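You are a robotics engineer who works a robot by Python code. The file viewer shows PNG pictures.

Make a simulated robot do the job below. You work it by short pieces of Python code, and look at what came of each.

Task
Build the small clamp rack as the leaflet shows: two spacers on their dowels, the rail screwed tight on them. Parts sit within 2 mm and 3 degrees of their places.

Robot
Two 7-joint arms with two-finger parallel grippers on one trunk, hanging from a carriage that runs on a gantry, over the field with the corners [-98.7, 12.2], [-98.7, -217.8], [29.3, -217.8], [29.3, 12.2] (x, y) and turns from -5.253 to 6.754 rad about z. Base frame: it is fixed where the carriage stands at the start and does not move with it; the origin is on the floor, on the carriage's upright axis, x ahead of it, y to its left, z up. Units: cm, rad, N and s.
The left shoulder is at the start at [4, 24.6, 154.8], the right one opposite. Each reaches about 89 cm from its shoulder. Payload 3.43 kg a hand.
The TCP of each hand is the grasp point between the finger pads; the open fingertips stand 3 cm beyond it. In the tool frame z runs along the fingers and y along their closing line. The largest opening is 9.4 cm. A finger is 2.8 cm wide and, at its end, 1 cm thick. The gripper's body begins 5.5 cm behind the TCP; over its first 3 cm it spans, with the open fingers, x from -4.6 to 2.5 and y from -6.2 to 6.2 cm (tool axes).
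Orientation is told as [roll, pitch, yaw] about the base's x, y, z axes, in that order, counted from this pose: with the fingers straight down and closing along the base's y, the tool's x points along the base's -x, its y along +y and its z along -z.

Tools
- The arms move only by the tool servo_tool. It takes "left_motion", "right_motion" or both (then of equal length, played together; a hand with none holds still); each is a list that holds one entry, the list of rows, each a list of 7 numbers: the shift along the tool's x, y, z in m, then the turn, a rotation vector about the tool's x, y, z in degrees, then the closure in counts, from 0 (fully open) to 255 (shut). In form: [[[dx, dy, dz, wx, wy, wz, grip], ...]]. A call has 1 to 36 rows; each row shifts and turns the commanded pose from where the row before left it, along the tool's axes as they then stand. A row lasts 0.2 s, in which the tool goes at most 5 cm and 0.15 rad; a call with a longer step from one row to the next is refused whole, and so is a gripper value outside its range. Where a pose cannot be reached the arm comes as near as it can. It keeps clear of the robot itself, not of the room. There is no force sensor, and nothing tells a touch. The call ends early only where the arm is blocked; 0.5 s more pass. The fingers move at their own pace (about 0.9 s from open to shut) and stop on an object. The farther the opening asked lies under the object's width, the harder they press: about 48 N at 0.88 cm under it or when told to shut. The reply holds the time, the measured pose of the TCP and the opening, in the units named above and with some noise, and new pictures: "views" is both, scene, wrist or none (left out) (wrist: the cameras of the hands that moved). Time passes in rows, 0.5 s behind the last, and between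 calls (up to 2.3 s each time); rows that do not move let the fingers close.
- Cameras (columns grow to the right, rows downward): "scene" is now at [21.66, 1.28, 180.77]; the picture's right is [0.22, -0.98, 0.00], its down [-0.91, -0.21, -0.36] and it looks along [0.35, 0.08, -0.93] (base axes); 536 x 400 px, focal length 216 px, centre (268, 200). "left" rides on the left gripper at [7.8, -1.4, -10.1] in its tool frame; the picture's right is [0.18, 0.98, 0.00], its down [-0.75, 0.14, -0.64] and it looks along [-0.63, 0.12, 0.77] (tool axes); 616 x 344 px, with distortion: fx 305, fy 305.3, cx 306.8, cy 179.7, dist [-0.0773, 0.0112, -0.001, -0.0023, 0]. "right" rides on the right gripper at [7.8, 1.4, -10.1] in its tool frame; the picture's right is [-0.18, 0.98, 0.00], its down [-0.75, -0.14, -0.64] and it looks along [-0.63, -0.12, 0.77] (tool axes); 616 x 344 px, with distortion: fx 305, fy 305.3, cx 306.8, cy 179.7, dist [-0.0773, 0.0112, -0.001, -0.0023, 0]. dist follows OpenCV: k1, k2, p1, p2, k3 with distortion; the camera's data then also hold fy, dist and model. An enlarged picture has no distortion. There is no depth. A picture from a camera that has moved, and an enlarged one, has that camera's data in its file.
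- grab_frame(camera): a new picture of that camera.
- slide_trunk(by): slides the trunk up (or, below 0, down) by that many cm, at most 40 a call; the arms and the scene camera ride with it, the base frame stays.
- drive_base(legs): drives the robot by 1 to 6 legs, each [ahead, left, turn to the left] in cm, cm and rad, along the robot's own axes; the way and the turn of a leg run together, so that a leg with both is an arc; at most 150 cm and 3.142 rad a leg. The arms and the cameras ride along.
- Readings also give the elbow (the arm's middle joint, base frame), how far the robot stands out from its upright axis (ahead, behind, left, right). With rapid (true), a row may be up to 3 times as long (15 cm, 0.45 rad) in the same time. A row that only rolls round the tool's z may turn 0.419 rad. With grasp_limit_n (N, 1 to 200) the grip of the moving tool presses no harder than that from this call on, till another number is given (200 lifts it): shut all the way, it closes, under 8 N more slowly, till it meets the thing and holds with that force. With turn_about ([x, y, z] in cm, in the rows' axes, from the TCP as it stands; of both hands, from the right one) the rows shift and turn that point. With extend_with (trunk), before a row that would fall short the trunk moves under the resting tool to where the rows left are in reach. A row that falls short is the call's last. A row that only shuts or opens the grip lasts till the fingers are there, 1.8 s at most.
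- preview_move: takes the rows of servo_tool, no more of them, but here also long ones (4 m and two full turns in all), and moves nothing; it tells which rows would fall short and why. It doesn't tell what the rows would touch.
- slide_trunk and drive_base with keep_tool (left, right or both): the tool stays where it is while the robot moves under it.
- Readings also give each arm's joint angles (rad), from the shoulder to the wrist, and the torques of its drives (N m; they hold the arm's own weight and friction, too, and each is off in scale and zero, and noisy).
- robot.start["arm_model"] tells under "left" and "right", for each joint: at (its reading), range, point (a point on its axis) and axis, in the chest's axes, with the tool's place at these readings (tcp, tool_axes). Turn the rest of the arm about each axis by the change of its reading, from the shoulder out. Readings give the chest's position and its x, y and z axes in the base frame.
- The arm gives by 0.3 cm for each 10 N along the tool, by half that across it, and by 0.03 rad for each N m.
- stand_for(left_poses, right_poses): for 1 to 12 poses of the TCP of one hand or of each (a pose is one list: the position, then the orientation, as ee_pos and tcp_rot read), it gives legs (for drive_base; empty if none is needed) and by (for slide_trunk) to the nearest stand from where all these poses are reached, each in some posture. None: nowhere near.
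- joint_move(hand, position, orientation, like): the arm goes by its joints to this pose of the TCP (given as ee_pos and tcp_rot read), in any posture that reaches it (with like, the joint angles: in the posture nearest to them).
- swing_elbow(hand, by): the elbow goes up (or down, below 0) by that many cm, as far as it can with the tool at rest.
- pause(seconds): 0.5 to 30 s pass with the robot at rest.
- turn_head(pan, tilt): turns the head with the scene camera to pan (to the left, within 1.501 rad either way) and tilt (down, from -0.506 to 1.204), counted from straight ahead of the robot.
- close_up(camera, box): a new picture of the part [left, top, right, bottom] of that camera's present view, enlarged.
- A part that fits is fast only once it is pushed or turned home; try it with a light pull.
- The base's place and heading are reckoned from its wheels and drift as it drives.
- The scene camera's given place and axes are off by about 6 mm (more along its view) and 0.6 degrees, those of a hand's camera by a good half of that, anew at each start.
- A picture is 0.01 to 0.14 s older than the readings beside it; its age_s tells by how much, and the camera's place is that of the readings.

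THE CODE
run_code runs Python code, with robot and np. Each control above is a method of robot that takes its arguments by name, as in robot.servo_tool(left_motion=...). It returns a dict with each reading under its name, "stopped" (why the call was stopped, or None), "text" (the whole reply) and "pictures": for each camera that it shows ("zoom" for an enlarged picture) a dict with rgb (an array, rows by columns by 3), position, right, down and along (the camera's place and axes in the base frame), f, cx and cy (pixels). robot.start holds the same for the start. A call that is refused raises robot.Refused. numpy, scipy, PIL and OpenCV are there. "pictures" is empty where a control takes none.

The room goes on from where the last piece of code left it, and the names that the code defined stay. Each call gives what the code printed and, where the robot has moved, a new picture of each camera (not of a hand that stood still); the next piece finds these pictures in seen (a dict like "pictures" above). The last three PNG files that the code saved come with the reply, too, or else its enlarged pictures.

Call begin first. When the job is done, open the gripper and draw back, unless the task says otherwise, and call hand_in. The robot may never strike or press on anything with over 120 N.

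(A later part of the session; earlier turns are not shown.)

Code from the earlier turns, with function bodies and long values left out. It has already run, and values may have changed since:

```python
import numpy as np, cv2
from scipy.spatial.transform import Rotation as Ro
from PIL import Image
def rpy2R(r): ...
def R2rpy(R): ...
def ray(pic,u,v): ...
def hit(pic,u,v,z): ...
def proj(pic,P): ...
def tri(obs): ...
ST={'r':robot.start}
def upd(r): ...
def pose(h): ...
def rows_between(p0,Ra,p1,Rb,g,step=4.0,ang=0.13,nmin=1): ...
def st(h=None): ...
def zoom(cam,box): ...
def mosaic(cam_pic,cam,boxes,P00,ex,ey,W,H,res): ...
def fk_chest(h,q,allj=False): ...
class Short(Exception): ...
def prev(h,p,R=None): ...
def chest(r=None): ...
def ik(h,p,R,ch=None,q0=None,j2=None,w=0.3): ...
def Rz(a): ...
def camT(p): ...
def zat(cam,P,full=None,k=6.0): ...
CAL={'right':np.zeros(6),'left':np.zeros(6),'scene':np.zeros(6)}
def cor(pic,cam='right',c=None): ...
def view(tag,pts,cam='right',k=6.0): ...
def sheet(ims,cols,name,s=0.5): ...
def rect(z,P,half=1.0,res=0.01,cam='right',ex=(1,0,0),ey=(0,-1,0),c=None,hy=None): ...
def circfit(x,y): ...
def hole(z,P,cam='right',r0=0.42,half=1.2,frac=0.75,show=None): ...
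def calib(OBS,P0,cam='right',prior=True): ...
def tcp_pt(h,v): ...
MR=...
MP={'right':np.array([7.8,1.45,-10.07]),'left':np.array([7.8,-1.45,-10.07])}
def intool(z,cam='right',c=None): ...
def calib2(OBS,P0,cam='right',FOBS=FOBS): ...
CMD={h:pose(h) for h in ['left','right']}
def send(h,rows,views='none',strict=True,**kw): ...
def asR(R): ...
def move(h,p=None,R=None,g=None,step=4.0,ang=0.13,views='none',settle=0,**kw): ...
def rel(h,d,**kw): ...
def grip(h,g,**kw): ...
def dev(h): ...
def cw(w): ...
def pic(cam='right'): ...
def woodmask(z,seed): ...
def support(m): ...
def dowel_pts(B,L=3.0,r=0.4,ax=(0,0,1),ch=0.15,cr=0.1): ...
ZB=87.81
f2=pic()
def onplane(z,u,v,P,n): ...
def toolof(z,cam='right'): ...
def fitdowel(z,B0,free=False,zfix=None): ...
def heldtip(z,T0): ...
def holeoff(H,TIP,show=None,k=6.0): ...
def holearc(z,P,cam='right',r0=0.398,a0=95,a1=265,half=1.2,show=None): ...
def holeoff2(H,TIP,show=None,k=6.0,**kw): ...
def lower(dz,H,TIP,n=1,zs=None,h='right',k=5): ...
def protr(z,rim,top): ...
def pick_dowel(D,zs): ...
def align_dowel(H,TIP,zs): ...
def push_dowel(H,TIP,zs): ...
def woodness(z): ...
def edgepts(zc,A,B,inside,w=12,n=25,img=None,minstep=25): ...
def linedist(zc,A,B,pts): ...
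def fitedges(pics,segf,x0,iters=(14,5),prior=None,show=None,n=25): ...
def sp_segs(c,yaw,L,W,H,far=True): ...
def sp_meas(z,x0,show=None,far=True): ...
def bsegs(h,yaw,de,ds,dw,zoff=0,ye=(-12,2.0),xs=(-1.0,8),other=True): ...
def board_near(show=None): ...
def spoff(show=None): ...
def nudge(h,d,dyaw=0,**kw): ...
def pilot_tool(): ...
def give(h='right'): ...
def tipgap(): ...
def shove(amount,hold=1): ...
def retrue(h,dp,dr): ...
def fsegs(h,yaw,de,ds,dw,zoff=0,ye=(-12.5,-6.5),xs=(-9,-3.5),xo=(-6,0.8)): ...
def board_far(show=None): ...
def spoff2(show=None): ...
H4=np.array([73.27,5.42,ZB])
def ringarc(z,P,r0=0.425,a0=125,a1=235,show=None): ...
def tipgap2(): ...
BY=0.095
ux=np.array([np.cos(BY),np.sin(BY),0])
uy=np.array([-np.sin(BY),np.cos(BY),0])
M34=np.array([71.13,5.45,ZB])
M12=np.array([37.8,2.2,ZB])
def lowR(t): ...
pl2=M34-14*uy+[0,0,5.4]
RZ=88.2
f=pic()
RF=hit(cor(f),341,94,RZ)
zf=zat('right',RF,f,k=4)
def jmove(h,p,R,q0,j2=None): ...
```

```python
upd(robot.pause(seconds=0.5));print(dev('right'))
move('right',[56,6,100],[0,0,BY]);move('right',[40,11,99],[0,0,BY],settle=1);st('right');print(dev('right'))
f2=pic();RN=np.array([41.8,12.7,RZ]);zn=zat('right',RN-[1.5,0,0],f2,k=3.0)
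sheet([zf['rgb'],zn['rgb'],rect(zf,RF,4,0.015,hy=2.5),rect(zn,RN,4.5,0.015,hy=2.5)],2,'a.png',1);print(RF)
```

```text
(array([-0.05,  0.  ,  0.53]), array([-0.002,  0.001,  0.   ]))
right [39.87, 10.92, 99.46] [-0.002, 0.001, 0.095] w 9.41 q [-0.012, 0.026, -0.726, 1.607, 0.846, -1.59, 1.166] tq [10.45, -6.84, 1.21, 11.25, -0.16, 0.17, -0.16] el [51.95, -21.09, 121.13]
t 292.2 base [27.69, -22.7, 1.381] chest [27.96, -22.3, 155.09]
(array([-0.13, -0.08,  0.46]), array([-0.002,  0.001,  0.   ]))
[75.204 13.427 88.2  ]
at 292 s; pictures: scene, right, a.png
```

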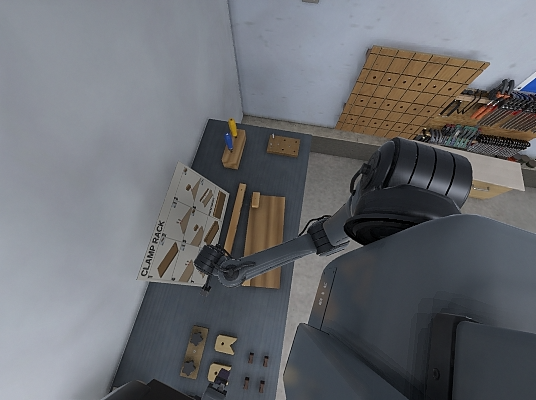

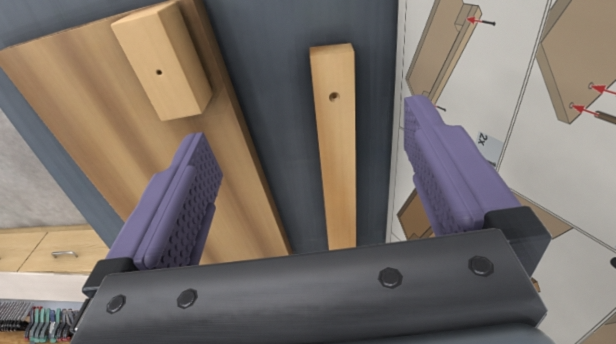

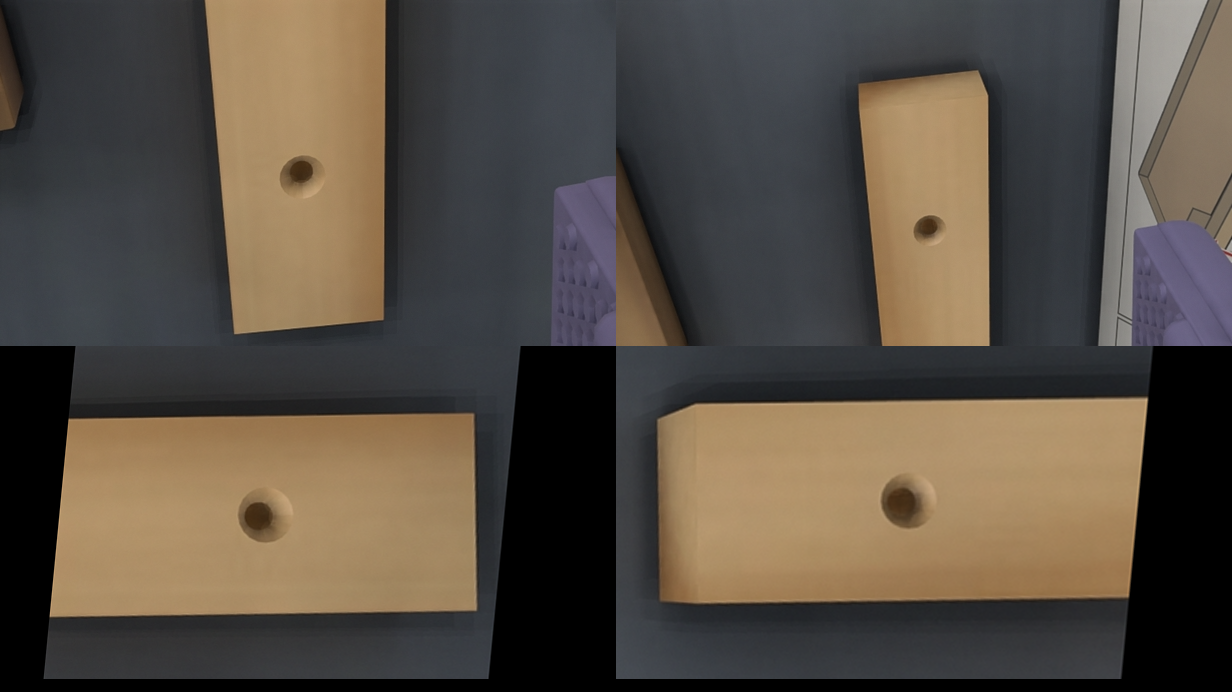

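```python
retrue('right',[0,0,0.45],[-0.002,0.001,0])
def rail_near_segs(e,yaw,W,H,z0=86.0,ln=6):
    a=np.array([np.cos(yaw),np.sin(yaw),0]);b=np.array([-a[1],a[0],0]);c=np.array([e[0],e[1],z0]);T=c+[0,0,H]
    return [(T+a*.3+s*b*W/2,T+a*ln+s*b*W/2,-s*b) for s in (-1,1)]+[(c-b*W*.4,c+b*W*.4,a)]+[(c+s*b*W/2+[0,0,.3],T+s*b*W/2-[0,0,.3],-s*b) for s in (-1,1)]
sh=[];x,e,n=fitedges([cor(zn)],lambda x:rail_near_segs(x[:2],x[2],x[3],x[4]),[38.5,12.8,0.015,3.0,2.0],show=sh);print(x,e,n)
RH=2.0;RZ=86+RH
RN=hit(cor(zn),*proj(cor(zn),[41.68,12.865,88.2]),RZ);RF=hit(cor(zf),*proj(cor(zf),[75.19,13.39,88.2]),RZ);print(RN,RF,np.linalg.norm(RF-RN))
RY=np.arctan2(*(RF-RN)[1::-1]);RC=(RN+RF)/2;print(RY,RC)
move('right',RC+[0,0,9],[0,0,RY],g=cw(4.6),settle=1);st('right')
def rail_mid_segs(c,yaw,W=3.0,z=RZ,xs=(-7,7)):
    a=np.array([np.cos(yaw),np.sin(yaw),0]);b=np.array([-a[1],a[0],0]);T=np.array([c[0],c[1],z])
    return [(T+a*xs[0]+s*b*W/2,T+a*xs[1]+s*b*W/2,-s*b) for s in (-1,1)]
f=pic();x,e,n=fitedges([cor(f)],lambda x:rail_mid_segs([RC[0],x[0]],x[1],x[2]),[RC[1],RY,3.0],iters=(8,4),show=sh);print(x,e,n,toolof(f)[0],R2rpy(toolof(f)[1]))
sheet(sh,2,'a.png',1)
```

```text
[38.563 12.844  0.013  3.026  2.043] 0.02125357131660866 [25, 25, 25, 25, 25]
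[41.773 12.876 88.   ] [75.28  13.405 88.   ] 33.51101431944545
0.015783098769944014 [58.527 13.141 88.   ]
right [58.39, 12.71, 97.08] [0.007, -0.003, 0.02] w 4.61 q [-0.051, -0.035, -0.122, 1.566, 0.646, -1.499, 0.84] tq [11.46, -0.74, 0.56, 10.93, -0.03, 0.2, -0.16] el [51.57, -21.51, 121.35]
t 293.6 base [27.68, -22.7, 1.381] chest [27.95, -22.31, 155.09]
[13.11   0.014  3.046] 0.010948169356369414 [22, 21] [58.531 12.718 97.011] [ 0.007 -0.003  0.018]
at 294 s; pictures: scene, right, a.png
```

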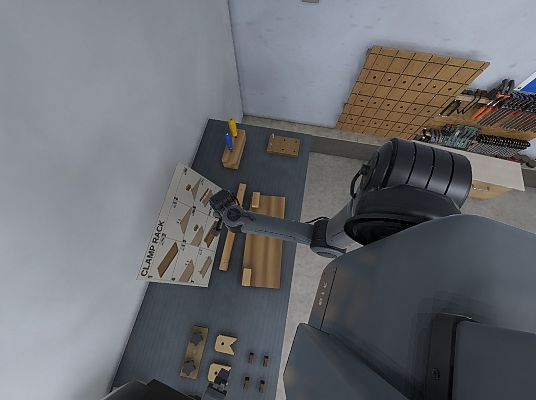

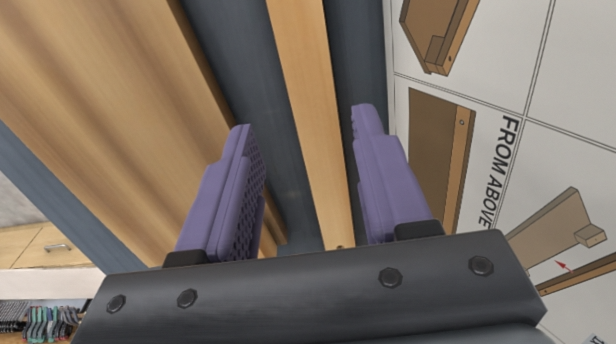

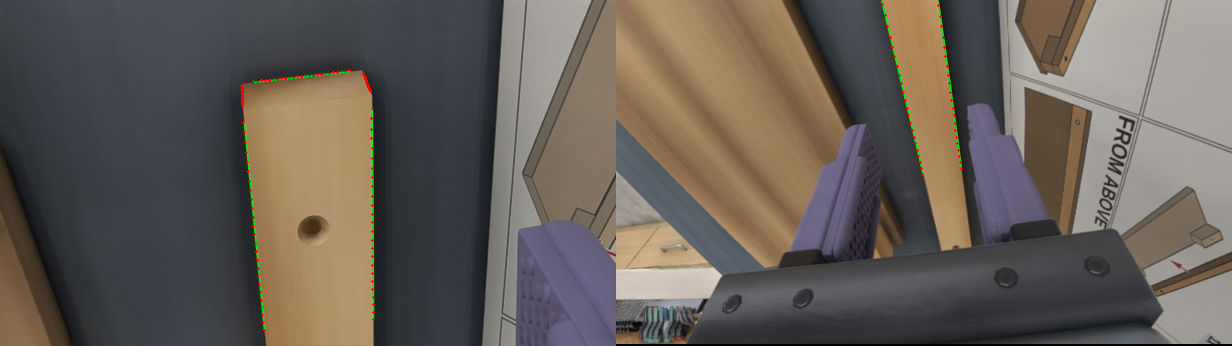

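```python
def railoff():
    f=pic();x,e,n=fitedges([cor(f)],lambda x:rail_mid_segs([RC[0],x[0]],x[1],2.99,x[2],xs=(-6,4)),[RC[1],RY,88.2],iters=(8,4));p,R=toolof(f)
    d=np.array([RC[0],x[0],x[2]])-p;print(x,e,n,'off',d,'rpy',R2rpy(R),'pose',pose('right')[0]);return d,x[1]-R2rpy(R)[2]
d,dy=railoff();nudge('right',[0.5*d[0],0.8*d[1],-3.5],0.5*dy,settle=1)
d,dy=railoff();assert abs(d[1])<0.4;nudge('right',[0.5*d[0],0.6*d[1],d[2]+1.65],0.5*dy,settle=1)
d,dy=railoff()
grip('right',255,grasp_limit_n=15);r=grip('right',255,grasp_limit_n=200);print('w',r['right_grip_width']);st('right')
pg,Rg=toolof(pic());pg=(pg+pose('right')[0])/2;print(pg,R2rpy(Rg));RT=Rg.T@(RC-pg);print(RT)
rel('right',[0,0,3],step=1.0);rel('right',[0,-1,4],step=2,settle=1);st('right')
```

```text
[13.127  0.014 88.332] 0.008826939861489524 [23, 22] off [-0.005  0.409 -8.679] rpy [ 0.007 -0.003  0.018] pose [58.39 12.71 97.08]
[13.143  0.013 88.142] 0.010170986320289916 [25, 23] off [-0.028  0.011 -5.332] rpy [ 0.002 -0.002  0.016] pose [58.62 13.1  93.54]
[13.202  0.013 88.087] 0.02178492734601544 [25, 25] off [-0.063 -0.191 -1.745] rpy [ 0.002 -0.002  0.015] pose [58.53 13.29 89.86]
w 2.9
right [58.48, 13.26, 89.82] [0.003, -0.001, 0.013] w 2.9 q [0.021, -0.152, 0.052, 1.29, 0.524, -1.26, 0.815] tq [12.61, -3.17, -0.35, 10.24, -0.04, 0.11, -0.13] el [48.55, -18.66, 121.74]
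t 297.7 base [27.69, -22.7, 1.381] chest [27.97, -22.31, 155.09]
[58.487 13.309 89.831] [ 0.002 -0.002  0.01 ]
[-0.035 -0.172  1.831]
right [58.56, 12.63, 96.83] [0.003, -0.001, 0.013] w 2.93 q [-0.049, -0.04, -0.119, 1.559, 0.67, -1.494, 0.819] tq [13.44, -1.94, 0.55, 10.16, -0.13, 0.03, -0.28] el [51.39, -21.56, 121.14]
t 300.3 base [27.69, -22.7, 1.381] chest [27.97, -22.31, 155.09]
at 300 s; pictures: scene, right
```

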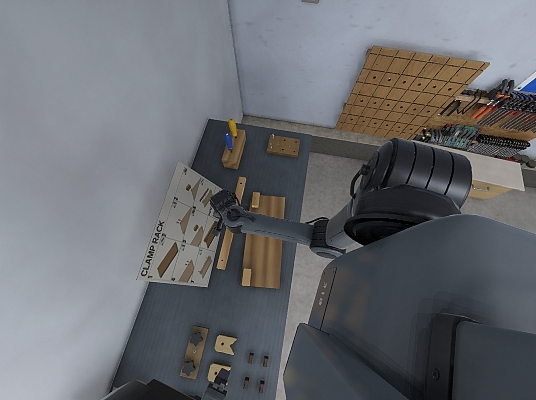

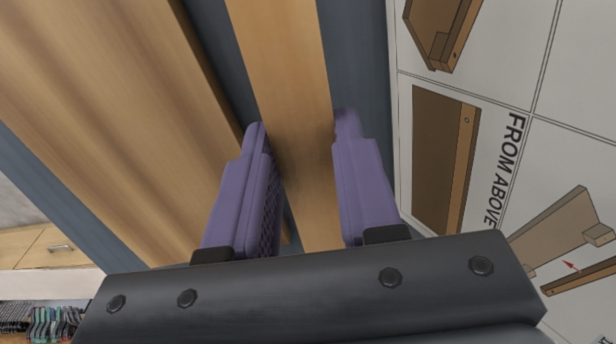

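```python
CC=(M12+M34)/2
move('right',[CC[0],CC[1],97.5],[0,0,BY],step=2.5);rel('right',[0,0,-1.3],settle=1);st('right');print(dev('right'))
CMD['left']=pose('left')
r=prev('left',[29,-4,101],[0,0,1.38])
```

```text
right [54.33, 4.1, 96.01] [0.003, 0.0, 0.095] w 2.88 q [-0.302, -0.021, -0.209, 1.766, 0.696, -1.443, 0.787] tq [6.25, -0.79, -0.43, 11.51, -0.04, 0.22, -0.2] el [50.26, -29.85, 121.86]
t 302.3 base [27.69, -22.7, 1.381] chest [27.97, -22.31, 155.09]
(array([-0.135,  0.275, -0.19 ]), array([0.003, 0.   , 0.   ]))
every row is in reach
at 302 s; pictures: scene, right
```

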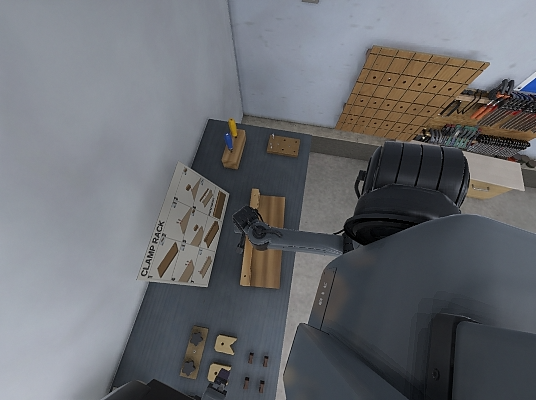

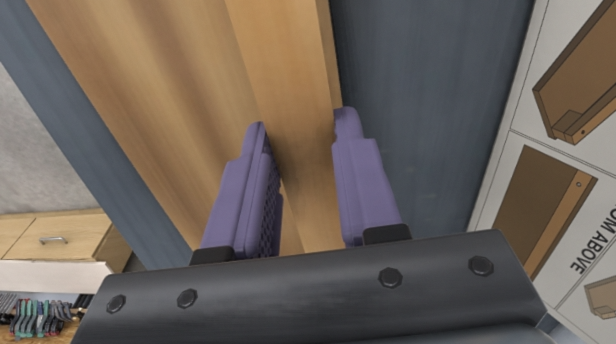

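```python
def lookpose(target,yaw,tilt,dist,xo=-1.0):
    a=np.array([np.sin(yaw),-np.cos(yaw),0]);R=Ro.from_rotvec(tilt*a).as_matrix()@rpy2R([0,0,yaw])
    return np.array(target)-R@np.array([xo,0,dist]),R
E12=M12-3.15*ux+[0,0,3.3]
pl,Rl=lookpose(E12,0.8,0.45,14);print(pl,Rl[:,2])
r=prev('left',pl,Rl)
if 'every row' in r['text']:
    move('left',pl,Rl,settle=1);st('left');zl=zat('left',E12+[1,0,0],k=3)
    Image.fromarray(zl['rgb'][::-1,::-1]).save('a.png')
```

```text
[ 29.794  -3.113 103.281] [ 0.303  0.312 -0.9  ]
every row is in reach
left [29.69, -3.34, 103.12] [0.002, -0.447, 0.801] w 9.38 q [0.321, 0.576, -1.813, 2.082, 0.716, -1.208, 0.51] tq [4.44, 0.26, 2.49, 6.91, 0.3, 0.52, -0.01] el [-9.21, -2.22, 126.59]
t 305.2 base [27.69, -22.7, 1.381] chest [27.96, -22.31, 155.09]
at 305 s; pictures: scene, left, a.png
```

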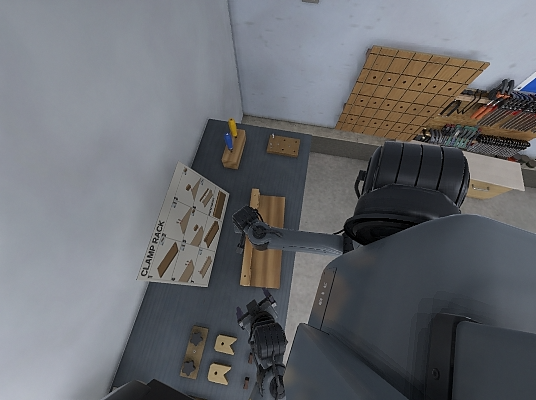

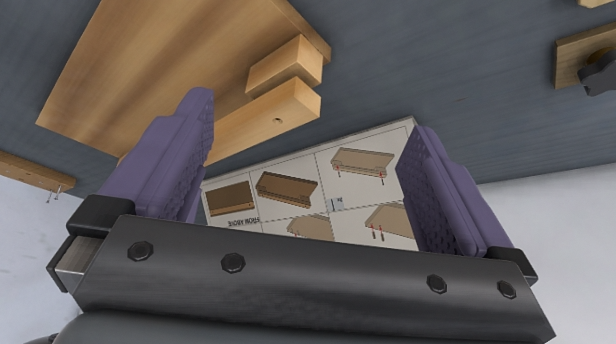

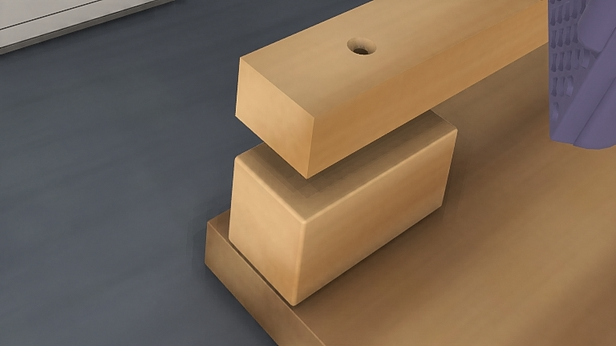

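```python
def mid_segs(y,yaw,zoff):
    a=np.array([np.cos(yaw),np.sin(yaw),0]);b=np.array([-a[1],a[0],0]);h=np.array([CC[0],y,ZB+zoff])
    return [(h+b*2.5-a*6,h+b*2.5-a*0.5,-b),(h-b*13.49-a*4,h-b*13.49+a*12,b)]
def midoff(show=None):
    f=pic();z=zat('right',CC+2.5*uy-3*ux,f,k=3);x,e,n=fitedges([cor(f),cor(z)],lambda x:mid_segs(*x),[CC[1],BY,0.1],iters=(7,4),show=show);p,R=toolof(f)
    a=np.array([np.cos(x[1]),np.sin(x[1]),0]);b=np.array([-a[1],a[0],0]);h=np.array([CC[0],x[0],ZB+x[2]])
    print(x,e,n,'side off %.3f along %.3f gap %.2f dyaw %.4f'%((h-p)@b,(h-p)@a,p[2]-3.8-h[2]-3.3,x[1]-R2rpy(R)[2]),R2rpy(R));return (h-p)@b,(h-p)@a,p[2]-3.8-h[2]-3.3,x[1]-R2rpy(R)[2]
sh=[];s_,a_,g_,dy=midoff(sh)
nudge('right',0.7*s_*uy+0.5*a_*ux+[0,0,-(g_-0.5)],0.5*dy,settle=1);s_,a_,g_,dy=midoff()
zl=zat('left',E12+[0.5,0,0],k=5);sh.append(zl['rgb'][::-1,::-1]);zs_=zat('scene',M34+[0,0,4],k=6);sh.append(zs_['rgb']);sheet(sh,2,'a.png',1)
```

```text
[3.833 0.097 0.032] 0.0353479247649053 [20, 25, 20, 0] side off -0.289 along -0.012 gap 1.12 dyaw 0.0024 [ 0.001 -0.002  0.095]
[ 3.833  0.097 -0.028] 0.015898975078765594 [19, 25, 20, 0] side off -0.066 along -0.204 gap 0.51 dyaw 0.0020 [ 0.    -0.002  0.095]
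at 306 s; pictures: scene, right, a.png
```

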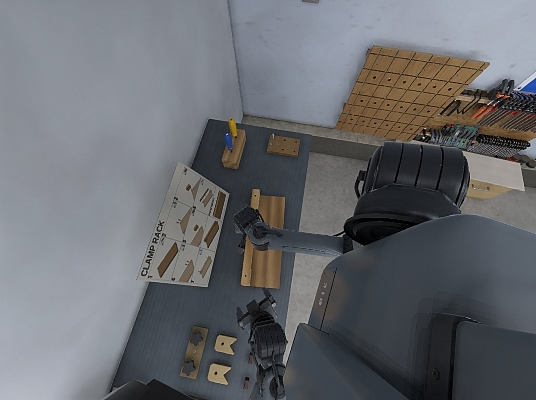

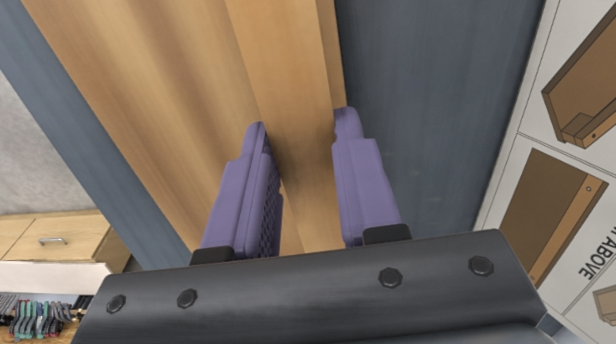

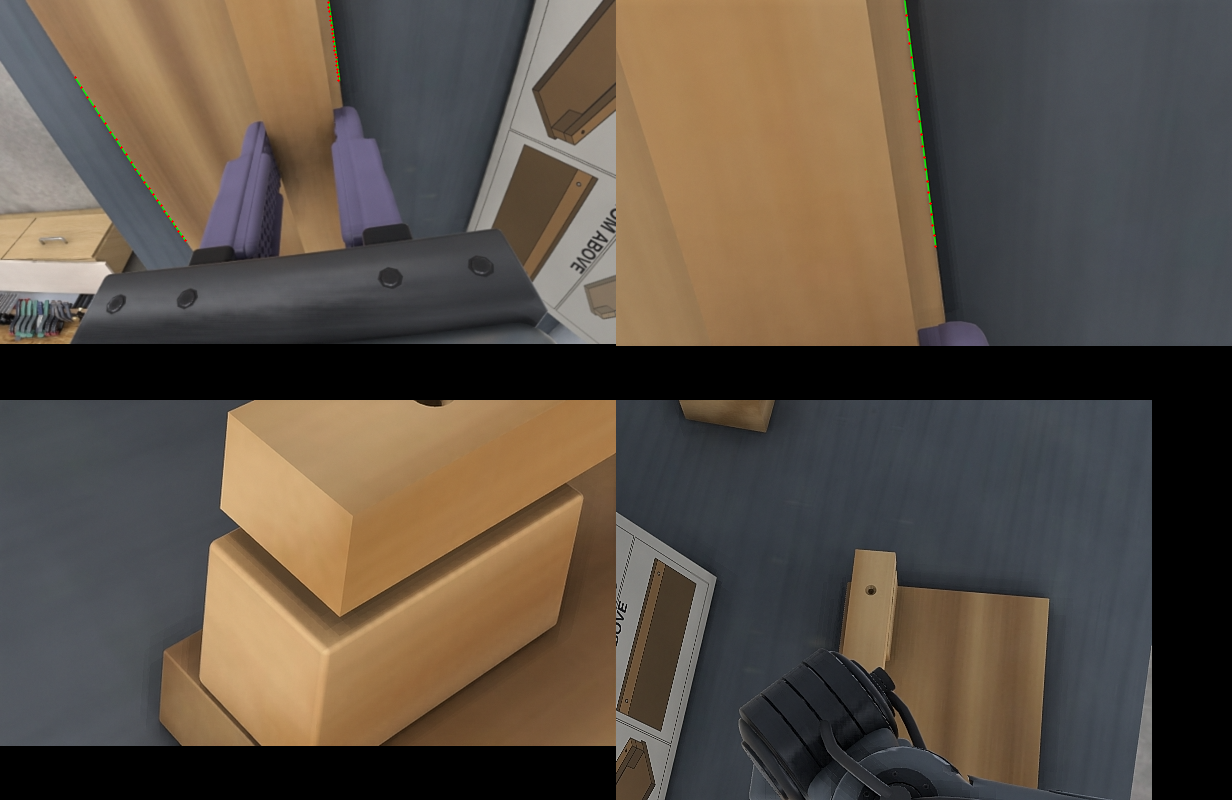

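```python
sh=[]
nudge('right',-0.04*uy-0.13*ux+[0,0,-0.3],0,settle=1);s_,a_,g_,dy=midoff();sh.append(zat('left',E12+[0.0,0,0],k=6)['rgb'][::-1,::-1])
nudge('right',0.5*s_*uy+[0,0,-0.15],0,settle=1);s_,a_,g_,dy=midoff();sh.append(zat('left',E12+[0.0,0,0],k=6)['rgb'][::-1,::-1]);print(dev('right'))
sheet(sh,2,'a.png',1)
```

```text
[ 3.808  0.095 -0.067] 0.026452437588913552 [20, 25, 21, 0] side off 0.040 along -0.069 gap 0.17 dyaw 0.0025 [ 0.    -0.002  0.093]
[ 3.805  0.095 -0.069] 0.027844887528451705 [20, 25, 21, 0] side off 0.037 along -0.060 gap 0.13 dyaw 0.0018 [ 0.    -0.002  0.093]
(array([ 0.14 ,  0.099, -0.08 ]), array([ 0.003,  0.   , -0.001]))
at 307 s; pictures: scene, right, a.png
```

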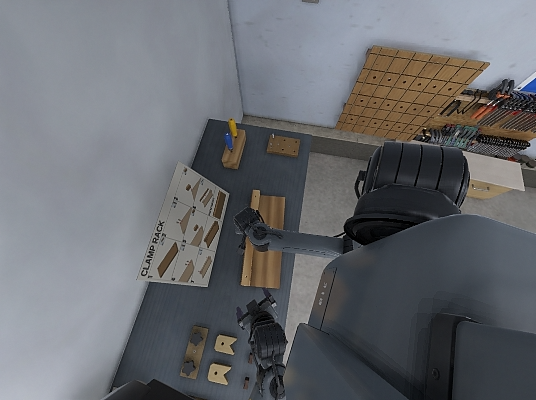

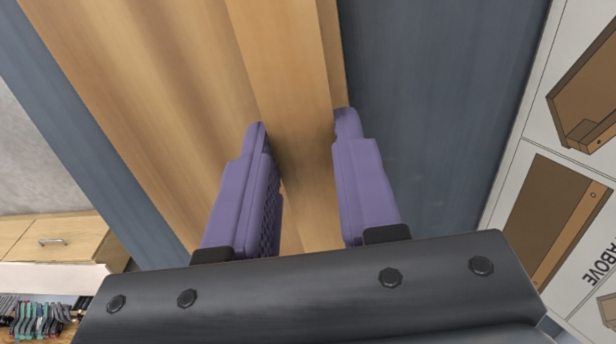

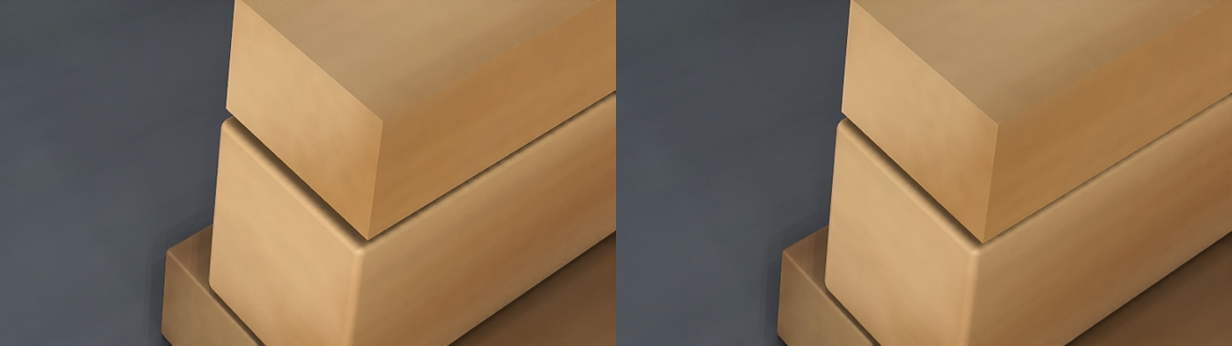

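```python
sh=[]
nudge('right',0.02*uy-0.07*ux+[0,0,-0.03],0,settle=1);s_,a_,g_,dy=midoff();sh.append(zat('left',E12+[0.0,0,0],k=6)['rgb'][::-1,::-1])
nudge('right',[0,0,-0.15],0,settle=1);s_,a_,g_,dy=midoff();sh.append(zat('left',E12+[0.0,0,0],k=6)['rgb'][::-1,::-1]);print(dev('right'),ST['r']['right_joint torques'])
sheet(sh,2,'a.png',1)
```

```text
[ 3.897  0.097 -0.031] 0.05296365170222382 [21, 25, 21, 0] side off 0.047 along 0.089 gap 0.09 dyaw 0.0024 [ 0.001 -0.002  0.095]
[3.877 0.094 0.007] 0.023762115385342383 [20, 25, 21, 0] side off 0.056 along 0.046 gap 0.03 dyaw 0.0027 [ 0.003 -0.002  0.092]
(array([ 0.111,  0.016, -0.04 ]), array([ 0.003,  0.   , -0.001])) [5.63, -0.8, -0.62, 9.91, 0.0, 0.26, -0.15]
at 308 s; pictures: scene, a.png
```

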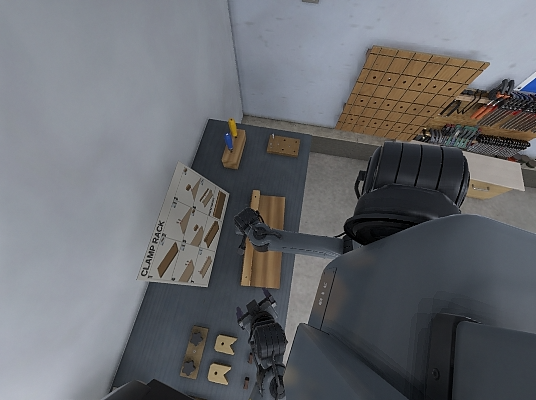

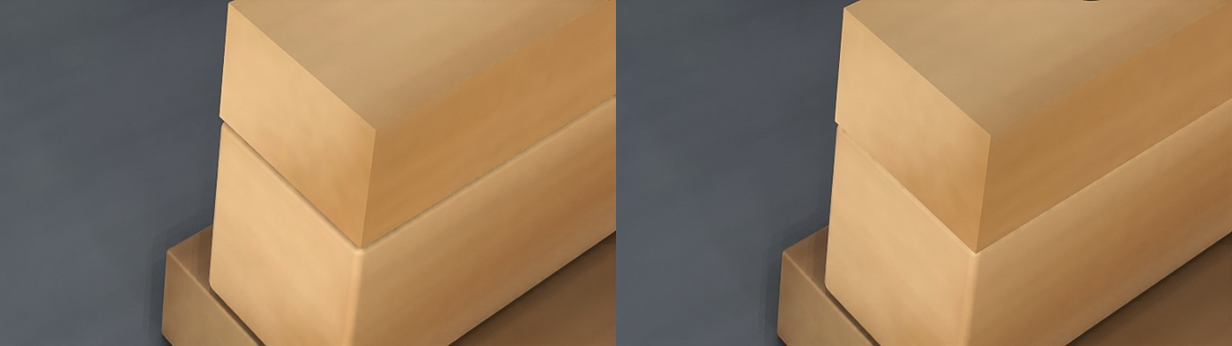

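```python
rel('right',[0,0,-0.08]);grip('right',cw(5));rel('right',[0,0,6],step=2)
zl=zat('left',E12,k=6)
move('left',[15,-2,108],[0,0,1.2]);move('left',[6,2,108],[0,0,1.38]);st('left')
RTOP=ZB+3.3+2.05
def downview(P,h=17,tilt=-0.33):
    a=np.array([np.sin(BY),-np.cos(BY),0]);R=Ro.from_rotvec(tilt*a).as_matrix()@rpy2R([0,0,BY])
    cam=MP['right']+MR['right']@CAL['right'][:3];return np.array(P)+[0,0,h]-R@cam,R
S34=np.array([*M34[:2],RTOP]);S12=np.array([*M12[:2],RTOP])
p,R=downview(S34);print(p,R[:,2],p+R@[0,0,3]);prev('right',p,R)
p,R=downview(S12);print(p,R[:,2],p+R@[0,0,3]);prev('right',p,R)
```

```text
left [5.96, 1.82, 107.68] [-0.001, 0.004, 1.381] w 9.38 q [-0.703, 0.197, -0.169, 2.353, 0.595, -1.644, -0.34] tq [-2.98, 1.15, 0.64, 6.94, -0.1, 0.13, -0.04] el [-5.3, -31.61, 127.43]
t 313.1 base [27.69, -22.7, 1.381] chest [27.96, -22.31, 155.09]
[75.622  4.361 98.313] [-0.323 -0.031 -0.946] [74.654  4.269 95.475]
every row is in reach
[42.292  1.111 98.313] [-0.323 -0.031 -0.946] [41.324  1.019 95.475]
right hand would fall short: row 3, 4 (row 3: the arm would meet the robot's body; short by 0.4 cm and 0.017 rad; another posture of the arm reaches the last pose; with extend_with the robot looks for a place from which the rows are in reach)
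at 313 s; pictures: scene, right, left, 887_zoom.png
```

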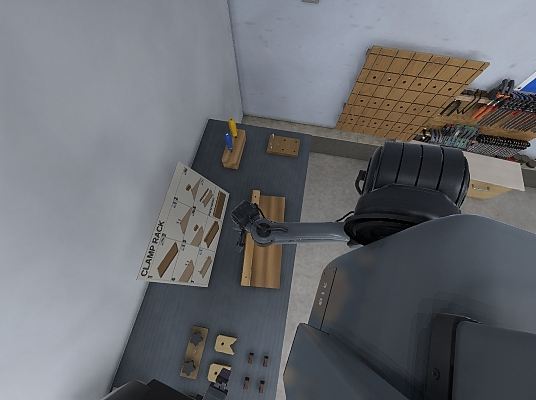

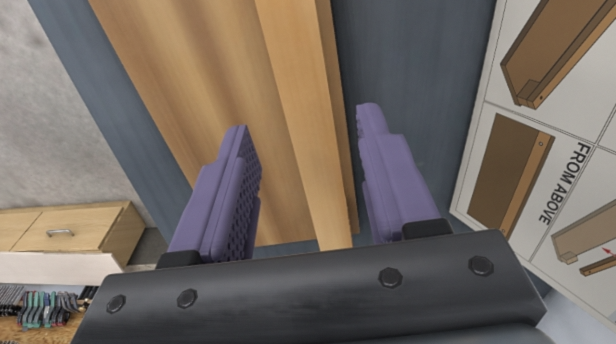

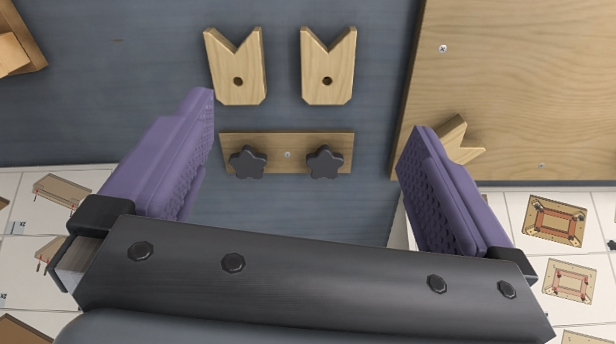

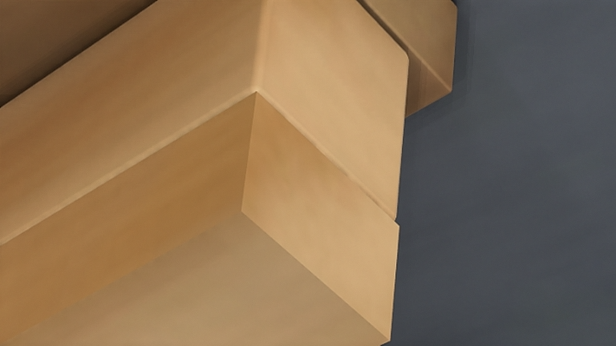

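```python
p,R=downview(S34,h=18,tilt=-0.26);move('right',p+[0,0,1],R);move('right',p,R,settle=1);st('right')
z=zat('right',S34,k=6);print(cor(z)['position'])
im=rect(z,S34,1.0,0.004);im2=np.clip((im/255.)**0.55*255,0,255).astype(np.uint8);sheet([im,im2],2,'a.png',1)
```

```text
right [76.75, 4.24, 99.7] [0.001, 0.258, 0.097] w 5.02 q [0.072, -0.023, 0.565, 1.524, 0.538, -1.796, 0.19] tq [12.4, 7.08, 0.34, 11.74, -0.06, -0.02, -0.16] el [54.81, -18.29, 121.16]
t 315.2 base [27.68, -22.7, 1.381] chest [27.96, -22.3, 155.09]
[ 71.268   5.347 111.205]
at 315 s; pictures: scene, right, a.png
```

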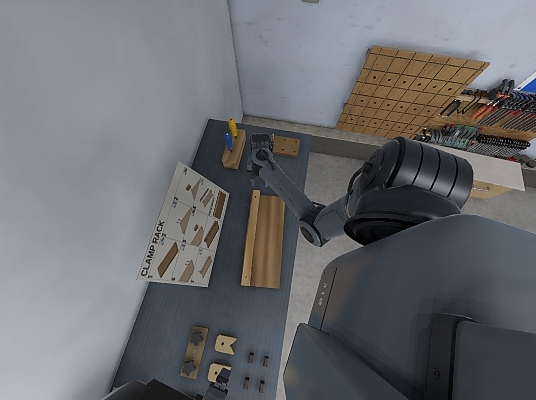

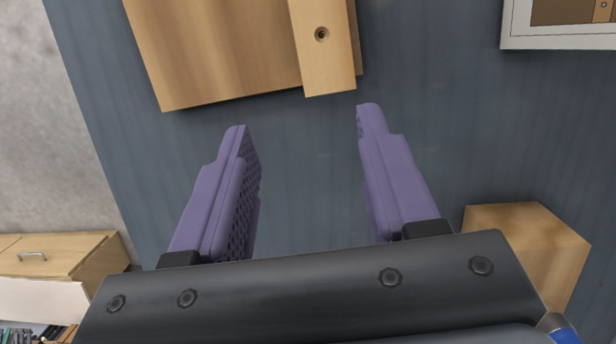

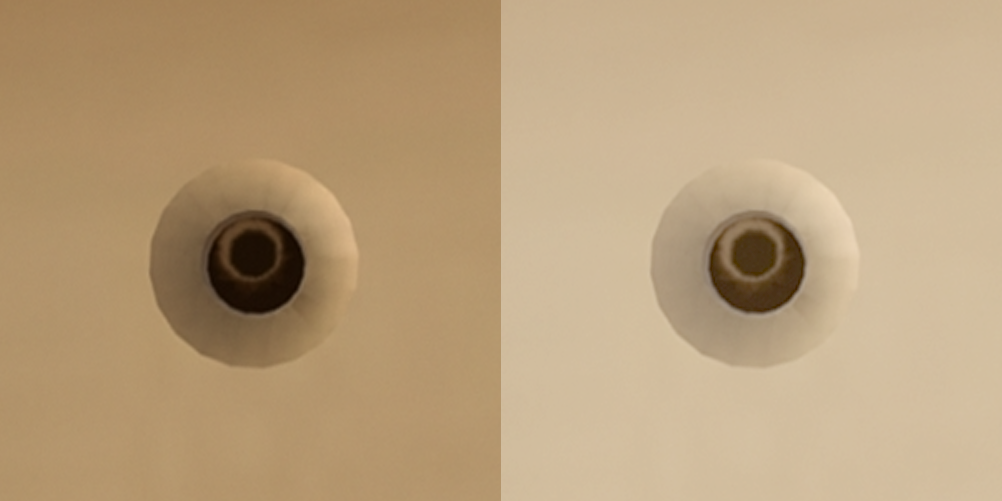

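```python
def square(S,xo=0.0):
    move('right',S+xo*ux+[0,0,7],[0,0,BY],g=cw(4.4),settle=1)
    for dz in (-4,None):
        f=pic();c=S+xo*ux
        # board's +y edge and -y edge give the side offset
        def segs(x):
            a=np.array([np.cos(x[1]),np.sin(x[1]),0]);b=np.array([-a[1],a[0],0]);h=np.array([c[0],x[0],ZB+x[2]])
            lo,hi=(-10,-4) if S[0]>55 else (-3,-1)
            return [(h+b*2.5+a*lo,h+b*2.5+a*hi,-b),(h-b*13.49+a*(-9 if S[0]>55 else -3),h-b*13.49+a*(2 if S[0]>55 else 8),b)]
        x,e,n=fitedges([cor(f)],segs,[c[1],BY,0],iters=(7,4));p,R=toolof(f);s=(np.array([c[0],x[0],0])-p)@uy;print(x,e,n,'side',s,R2rpy(R),p)
        assert abs(s)<0.6
        nudge('right',0.7*s*uy+[0,0,dz or (92.7+x[2]-p[2])],0.5*(x[1]-R2rpy(R)[2]),settle=1)
    f=pic();x,e,n=fitedges([cor(f)],segs,x,iters=(7,4));p,R=toolof(f);s=(np.array([c[0],x[0],0])-p)@uy;print(x,e,n,'side',s)
    if 0.08<abs(s)<0.4: nudge('right',0.6*s*uy,settle=1)
    r=grip('right',255,grasp_limit_n=12);print('w',r['right_grip_width']);upd(robot.pause(seconds=0.5))
    grip('right',cw(4.4),grasp_limit_n=200);rel('right',[0,0,7],step=2)
square(S34)
p,R=downview(S34,h=18,tilt=-0.26);move('right',p,R,settle=1)
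def showdown(S):
    z=zat('right',S,k=6);print(cor(z)['position']-S);im=rect(z,S,1.0,0.004);sheet([im,np.clip((im/255.)**0.55*255,0,255).astype(np.uint8)],2,'a.png',1)
showdown(S34)
```

```text
[5.624 0.098 0.005] 0.0052236332778083875 [1, 21] side -0.007078907460189724 [ 0.005 -0.002  0.096] [ 71.155   5.633 100.296]
[ 5.613  0.098 -0.055] 0.01050791253808584 [4, 23] side -0.09811362723823516 [ 0.002 -0.001  0.097] [71.224  5.721 96.137]
[5.446 0.098 0.046] 0.00663738336944039 [5, 19] side 0.052271858506288175
w 3.41
[ 0.058 -0.022 18.016]
at 324 s; pictures: scene, right, a.png
```

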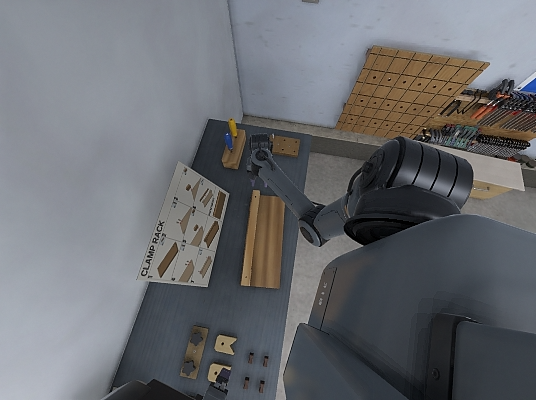

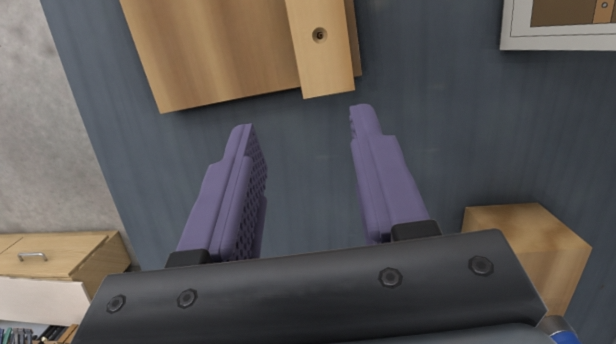

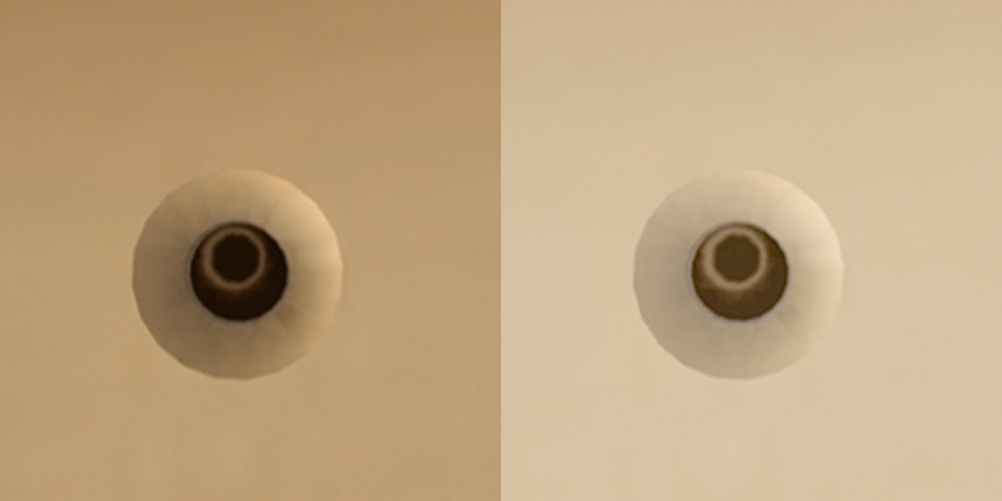

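```python
move('right',S34+[0,0,7],[0,0,BY],g=cw(4.4),settle=1);rel('right',[0,0,-4],settle=1);rel('right',[0,0,92.7-pose('right')[0][2]],settle=1);st('right')
sh=[zat('right',tcp_pt('right',[0.5,0,0.5]),k=2)['rgb']]
r=grip('right',255,grasp_limit_n=12);print('w',r['right_grip_width'],r['clock']);r=upd(robot.pause(seconds=1.0));print(r['right_grip_width']);st('right')
sh.append(zat('right',tcp_pt('right',[0.5,0,0.5]),k=2)['rgb']);sheet(sh,2,'a.png',1)
```

```text
right [70.9, 5.64, 92.57] [-0.003, -0.003, 0.096] w 4.45 q [-0.047, -0.129, 0.374, 1.487, 0.548, -1.367, 0.367] tq [10.84, 1.88, 0.16, 10.46, -0.06, 0.26, -0.27] el [50.03, -20.97, 121.45]
t 326.3 base [27.69, -22.7, 1.381] chest [27.96, -22.3, 155.09]
w 3.45 327.4
3.45
right [70.92, 5.61, 92.56] [-0.003, -0.003, 0.098] w 3.45 q [-0.049, -0.129, 0.375, 1.487, 0.546, -1.365, 0.365] tq [11.19, 2.61, 0.45, 9.68, 0.13, 0.27, -0.12] el [49.83, -21.28, 121.3]
t 328.4 base [27.69, -22.7, 1.381] chest [27.96, -22.31, 155.09]
at 328 s; pictures: scene, right, a.png
```

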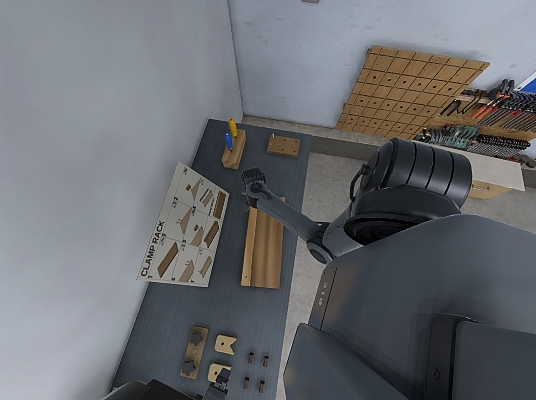

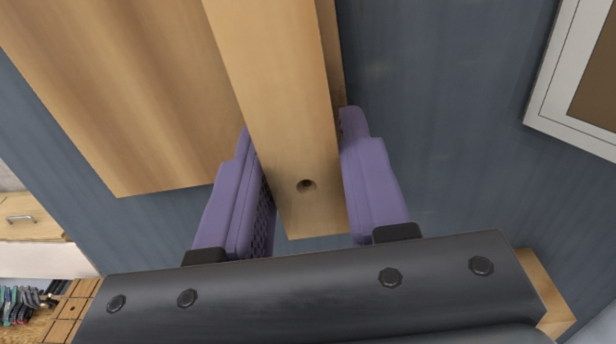

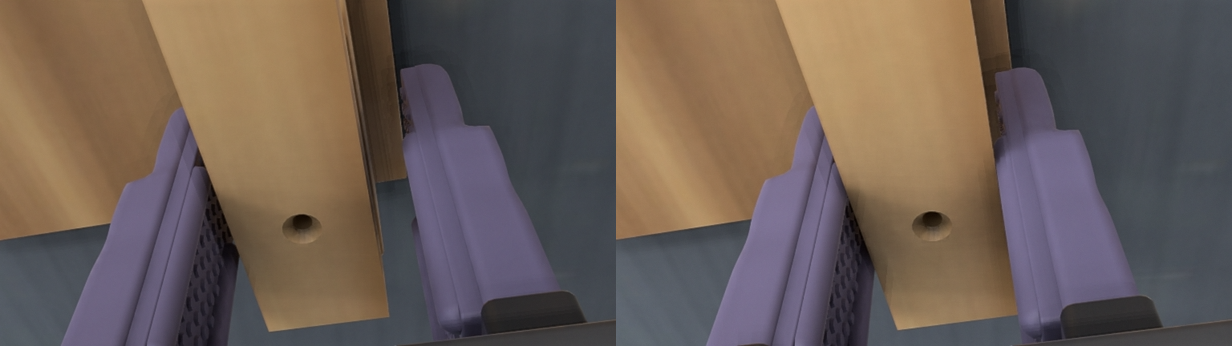

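```python
def railfar_off(show=None):
    f=pic();z=zat('right',S34-4*ux+1.5*uy-[0,0,3],f,k=3);z2=zat('right',H4-10*uy,f,k=3);z3=zat('right',S34+1.0*ux,f,k=3.0)
    def segs(x):
        a=np.array([np.cos(x[2]),np.sin(x[2]),0]);b=np.array([-a[1],a[0],0]);h=np.array([x[0],x[1],ZB+x[3]])
        return [(h+a*3.17-b*12.8,h+a*3.17-b*9,-a),(h+b*2.5-a*5,h+b*2.5-a*0.5,-b),(h-b*13.49-a*5,h-b*13.49+a*2.7,b)]
    x,e,n=fitedges([cor(f),cor(z),cor(z2)],segs,[*M34[:2],BY,0],iters=(7,4),show=show)
    a=np.array([np.cos(x[2]),np.sin(x[2]),0]);b=np.array([-a[1],a[0],0]);h=np.array([x[0],x[1],ZB+x[3]+3.3+RH])
    def rs(y): 
        c=h+a*y[0]+b*y[1];return [(c+a*3.15-b*1.2,c+a*3.15+b*0.8,-a),(c-b*1.5-a*0.5,c-b*1.5+a*2.8,b)]
    y,e2,n2=fitedges([cor(z3)],rs,[0,0],iters=(20,5),show=show)
    print('board',x,'%.2f'%e,n,'rail off (along, side)',y,'%.2f'%e2,n2);return y,z3,h
RH=2.05
sh=[];y,z3,h=railfar_off(sh);sh.append(rect(z3,h,2.0,0.008,ex=ux,ey=-uy));sheet(sh,2,'a.png',1)
```

```text
board [71.009  5.483  0.099 -0.003] 0.04 [25, 24, 25, 0, 24, 0, 25, 0, 17] rail off (along, side) [-0.023  0.244] 0.05 [25, 15]
at 328 s; pictures: a.png
```

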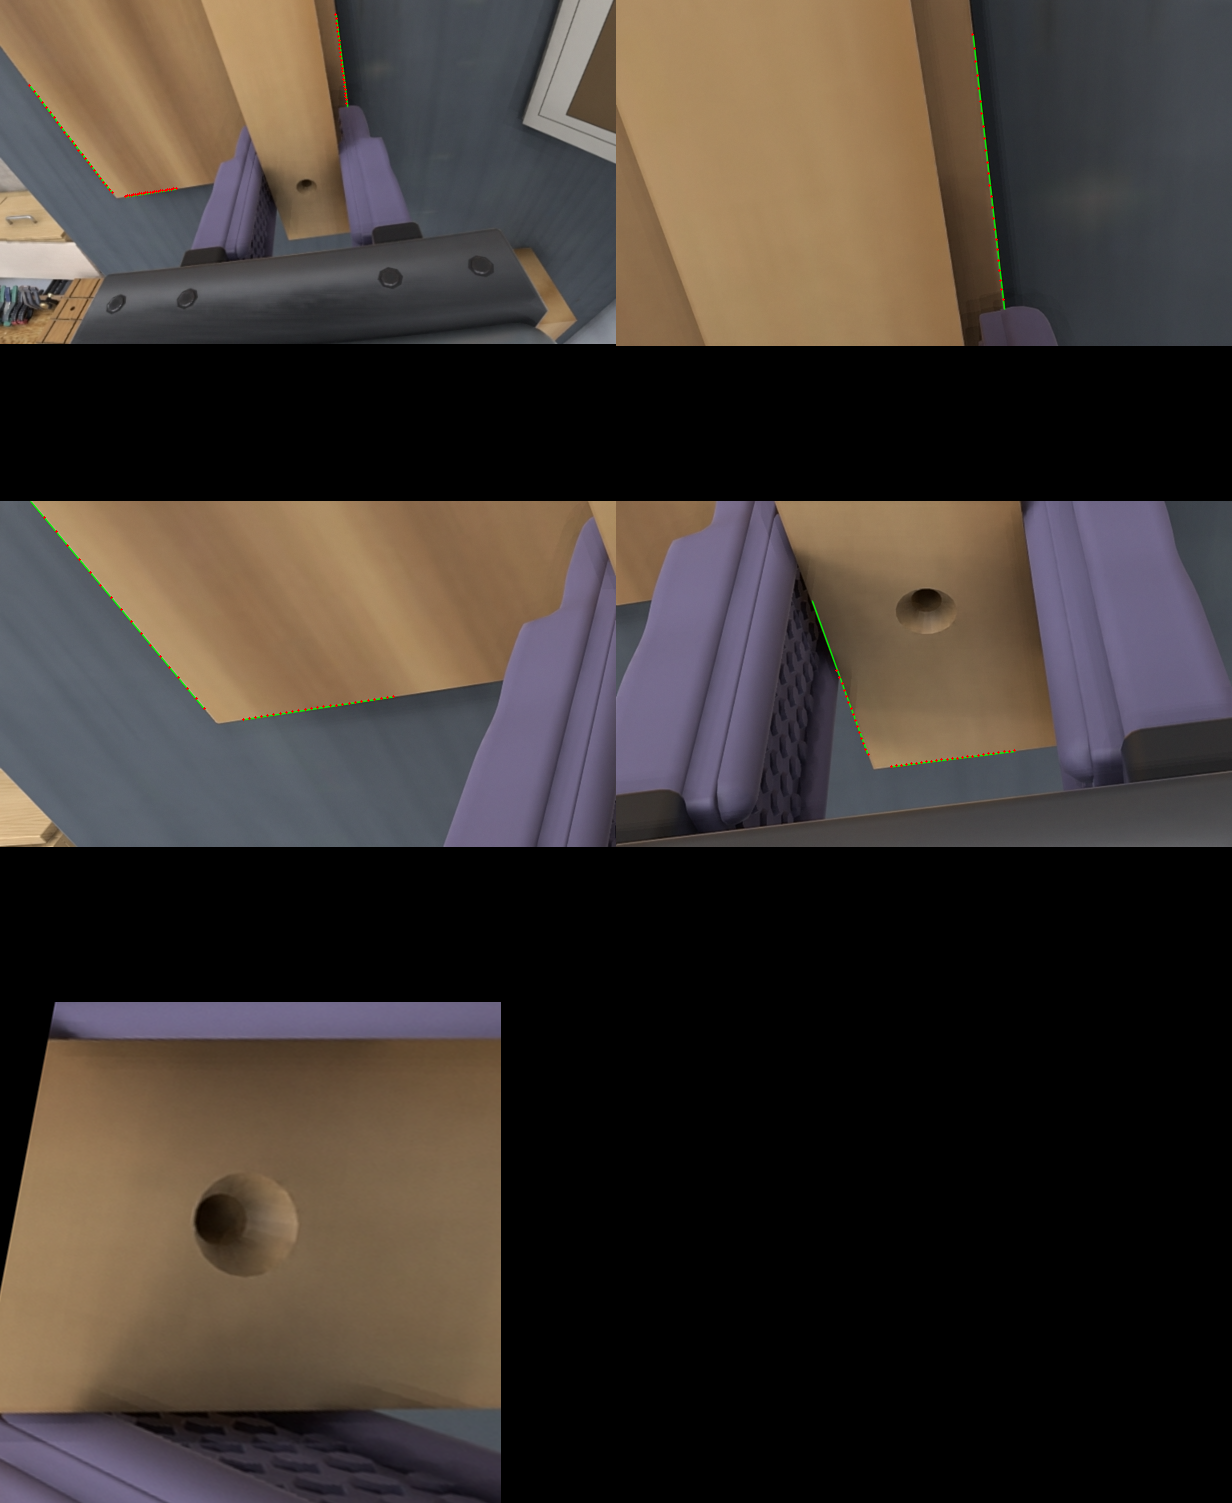

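```python
for i in range(8):
    e=y[1]-0.02
    if abs(e)<0.035: break
    nudge('right',-np.clip(0.7*e,-0.12,0.12)*uy,settle=1);y,z3,h=railfar_off()
st('right')
grip('right',cw(4.6),grasp_limit_n=200);y,z3,h=railfar_off();rel('right',[0,0,7],step=2)
p,R=downview(S34,h=18,tilt=-0.26);move('right',p,R,settle=1);showdown(S34)
```

```text
board [71.123  5.485  0.097  0.041] 0.06 [25, 24, 25, 0, 25, 0, 25, 0, 18] rail off (along, side) [ 0.128 -0.012] 0.01 [25, 15]
right [71.06, 5.4, 92.66] [-0.003, -0.005, 0.096] w 3.45 q [-0.052, -0.129, 0.375, 1.496, 0.546, -1.368, 0.365] tq [11.49, 1.75, 0.08, 10.31, 0.02, 0.24, -0.21] el [49.84, -21.39, 121.07]
t 328.9 base [27.69, -22.7, 1.381] chest [27.96, -22.31, 155.09]
board [71.124  5.488  0.098  0.045] 0.16 [25, 25, 25, 0, 25, 0, 25, 0, 18] rail off (along, side) [0.007 0.019] 0.01 [25, 25]
[-0.001 -0.051 17.935]
at 332 s; pictures: scene, right, a.png
```

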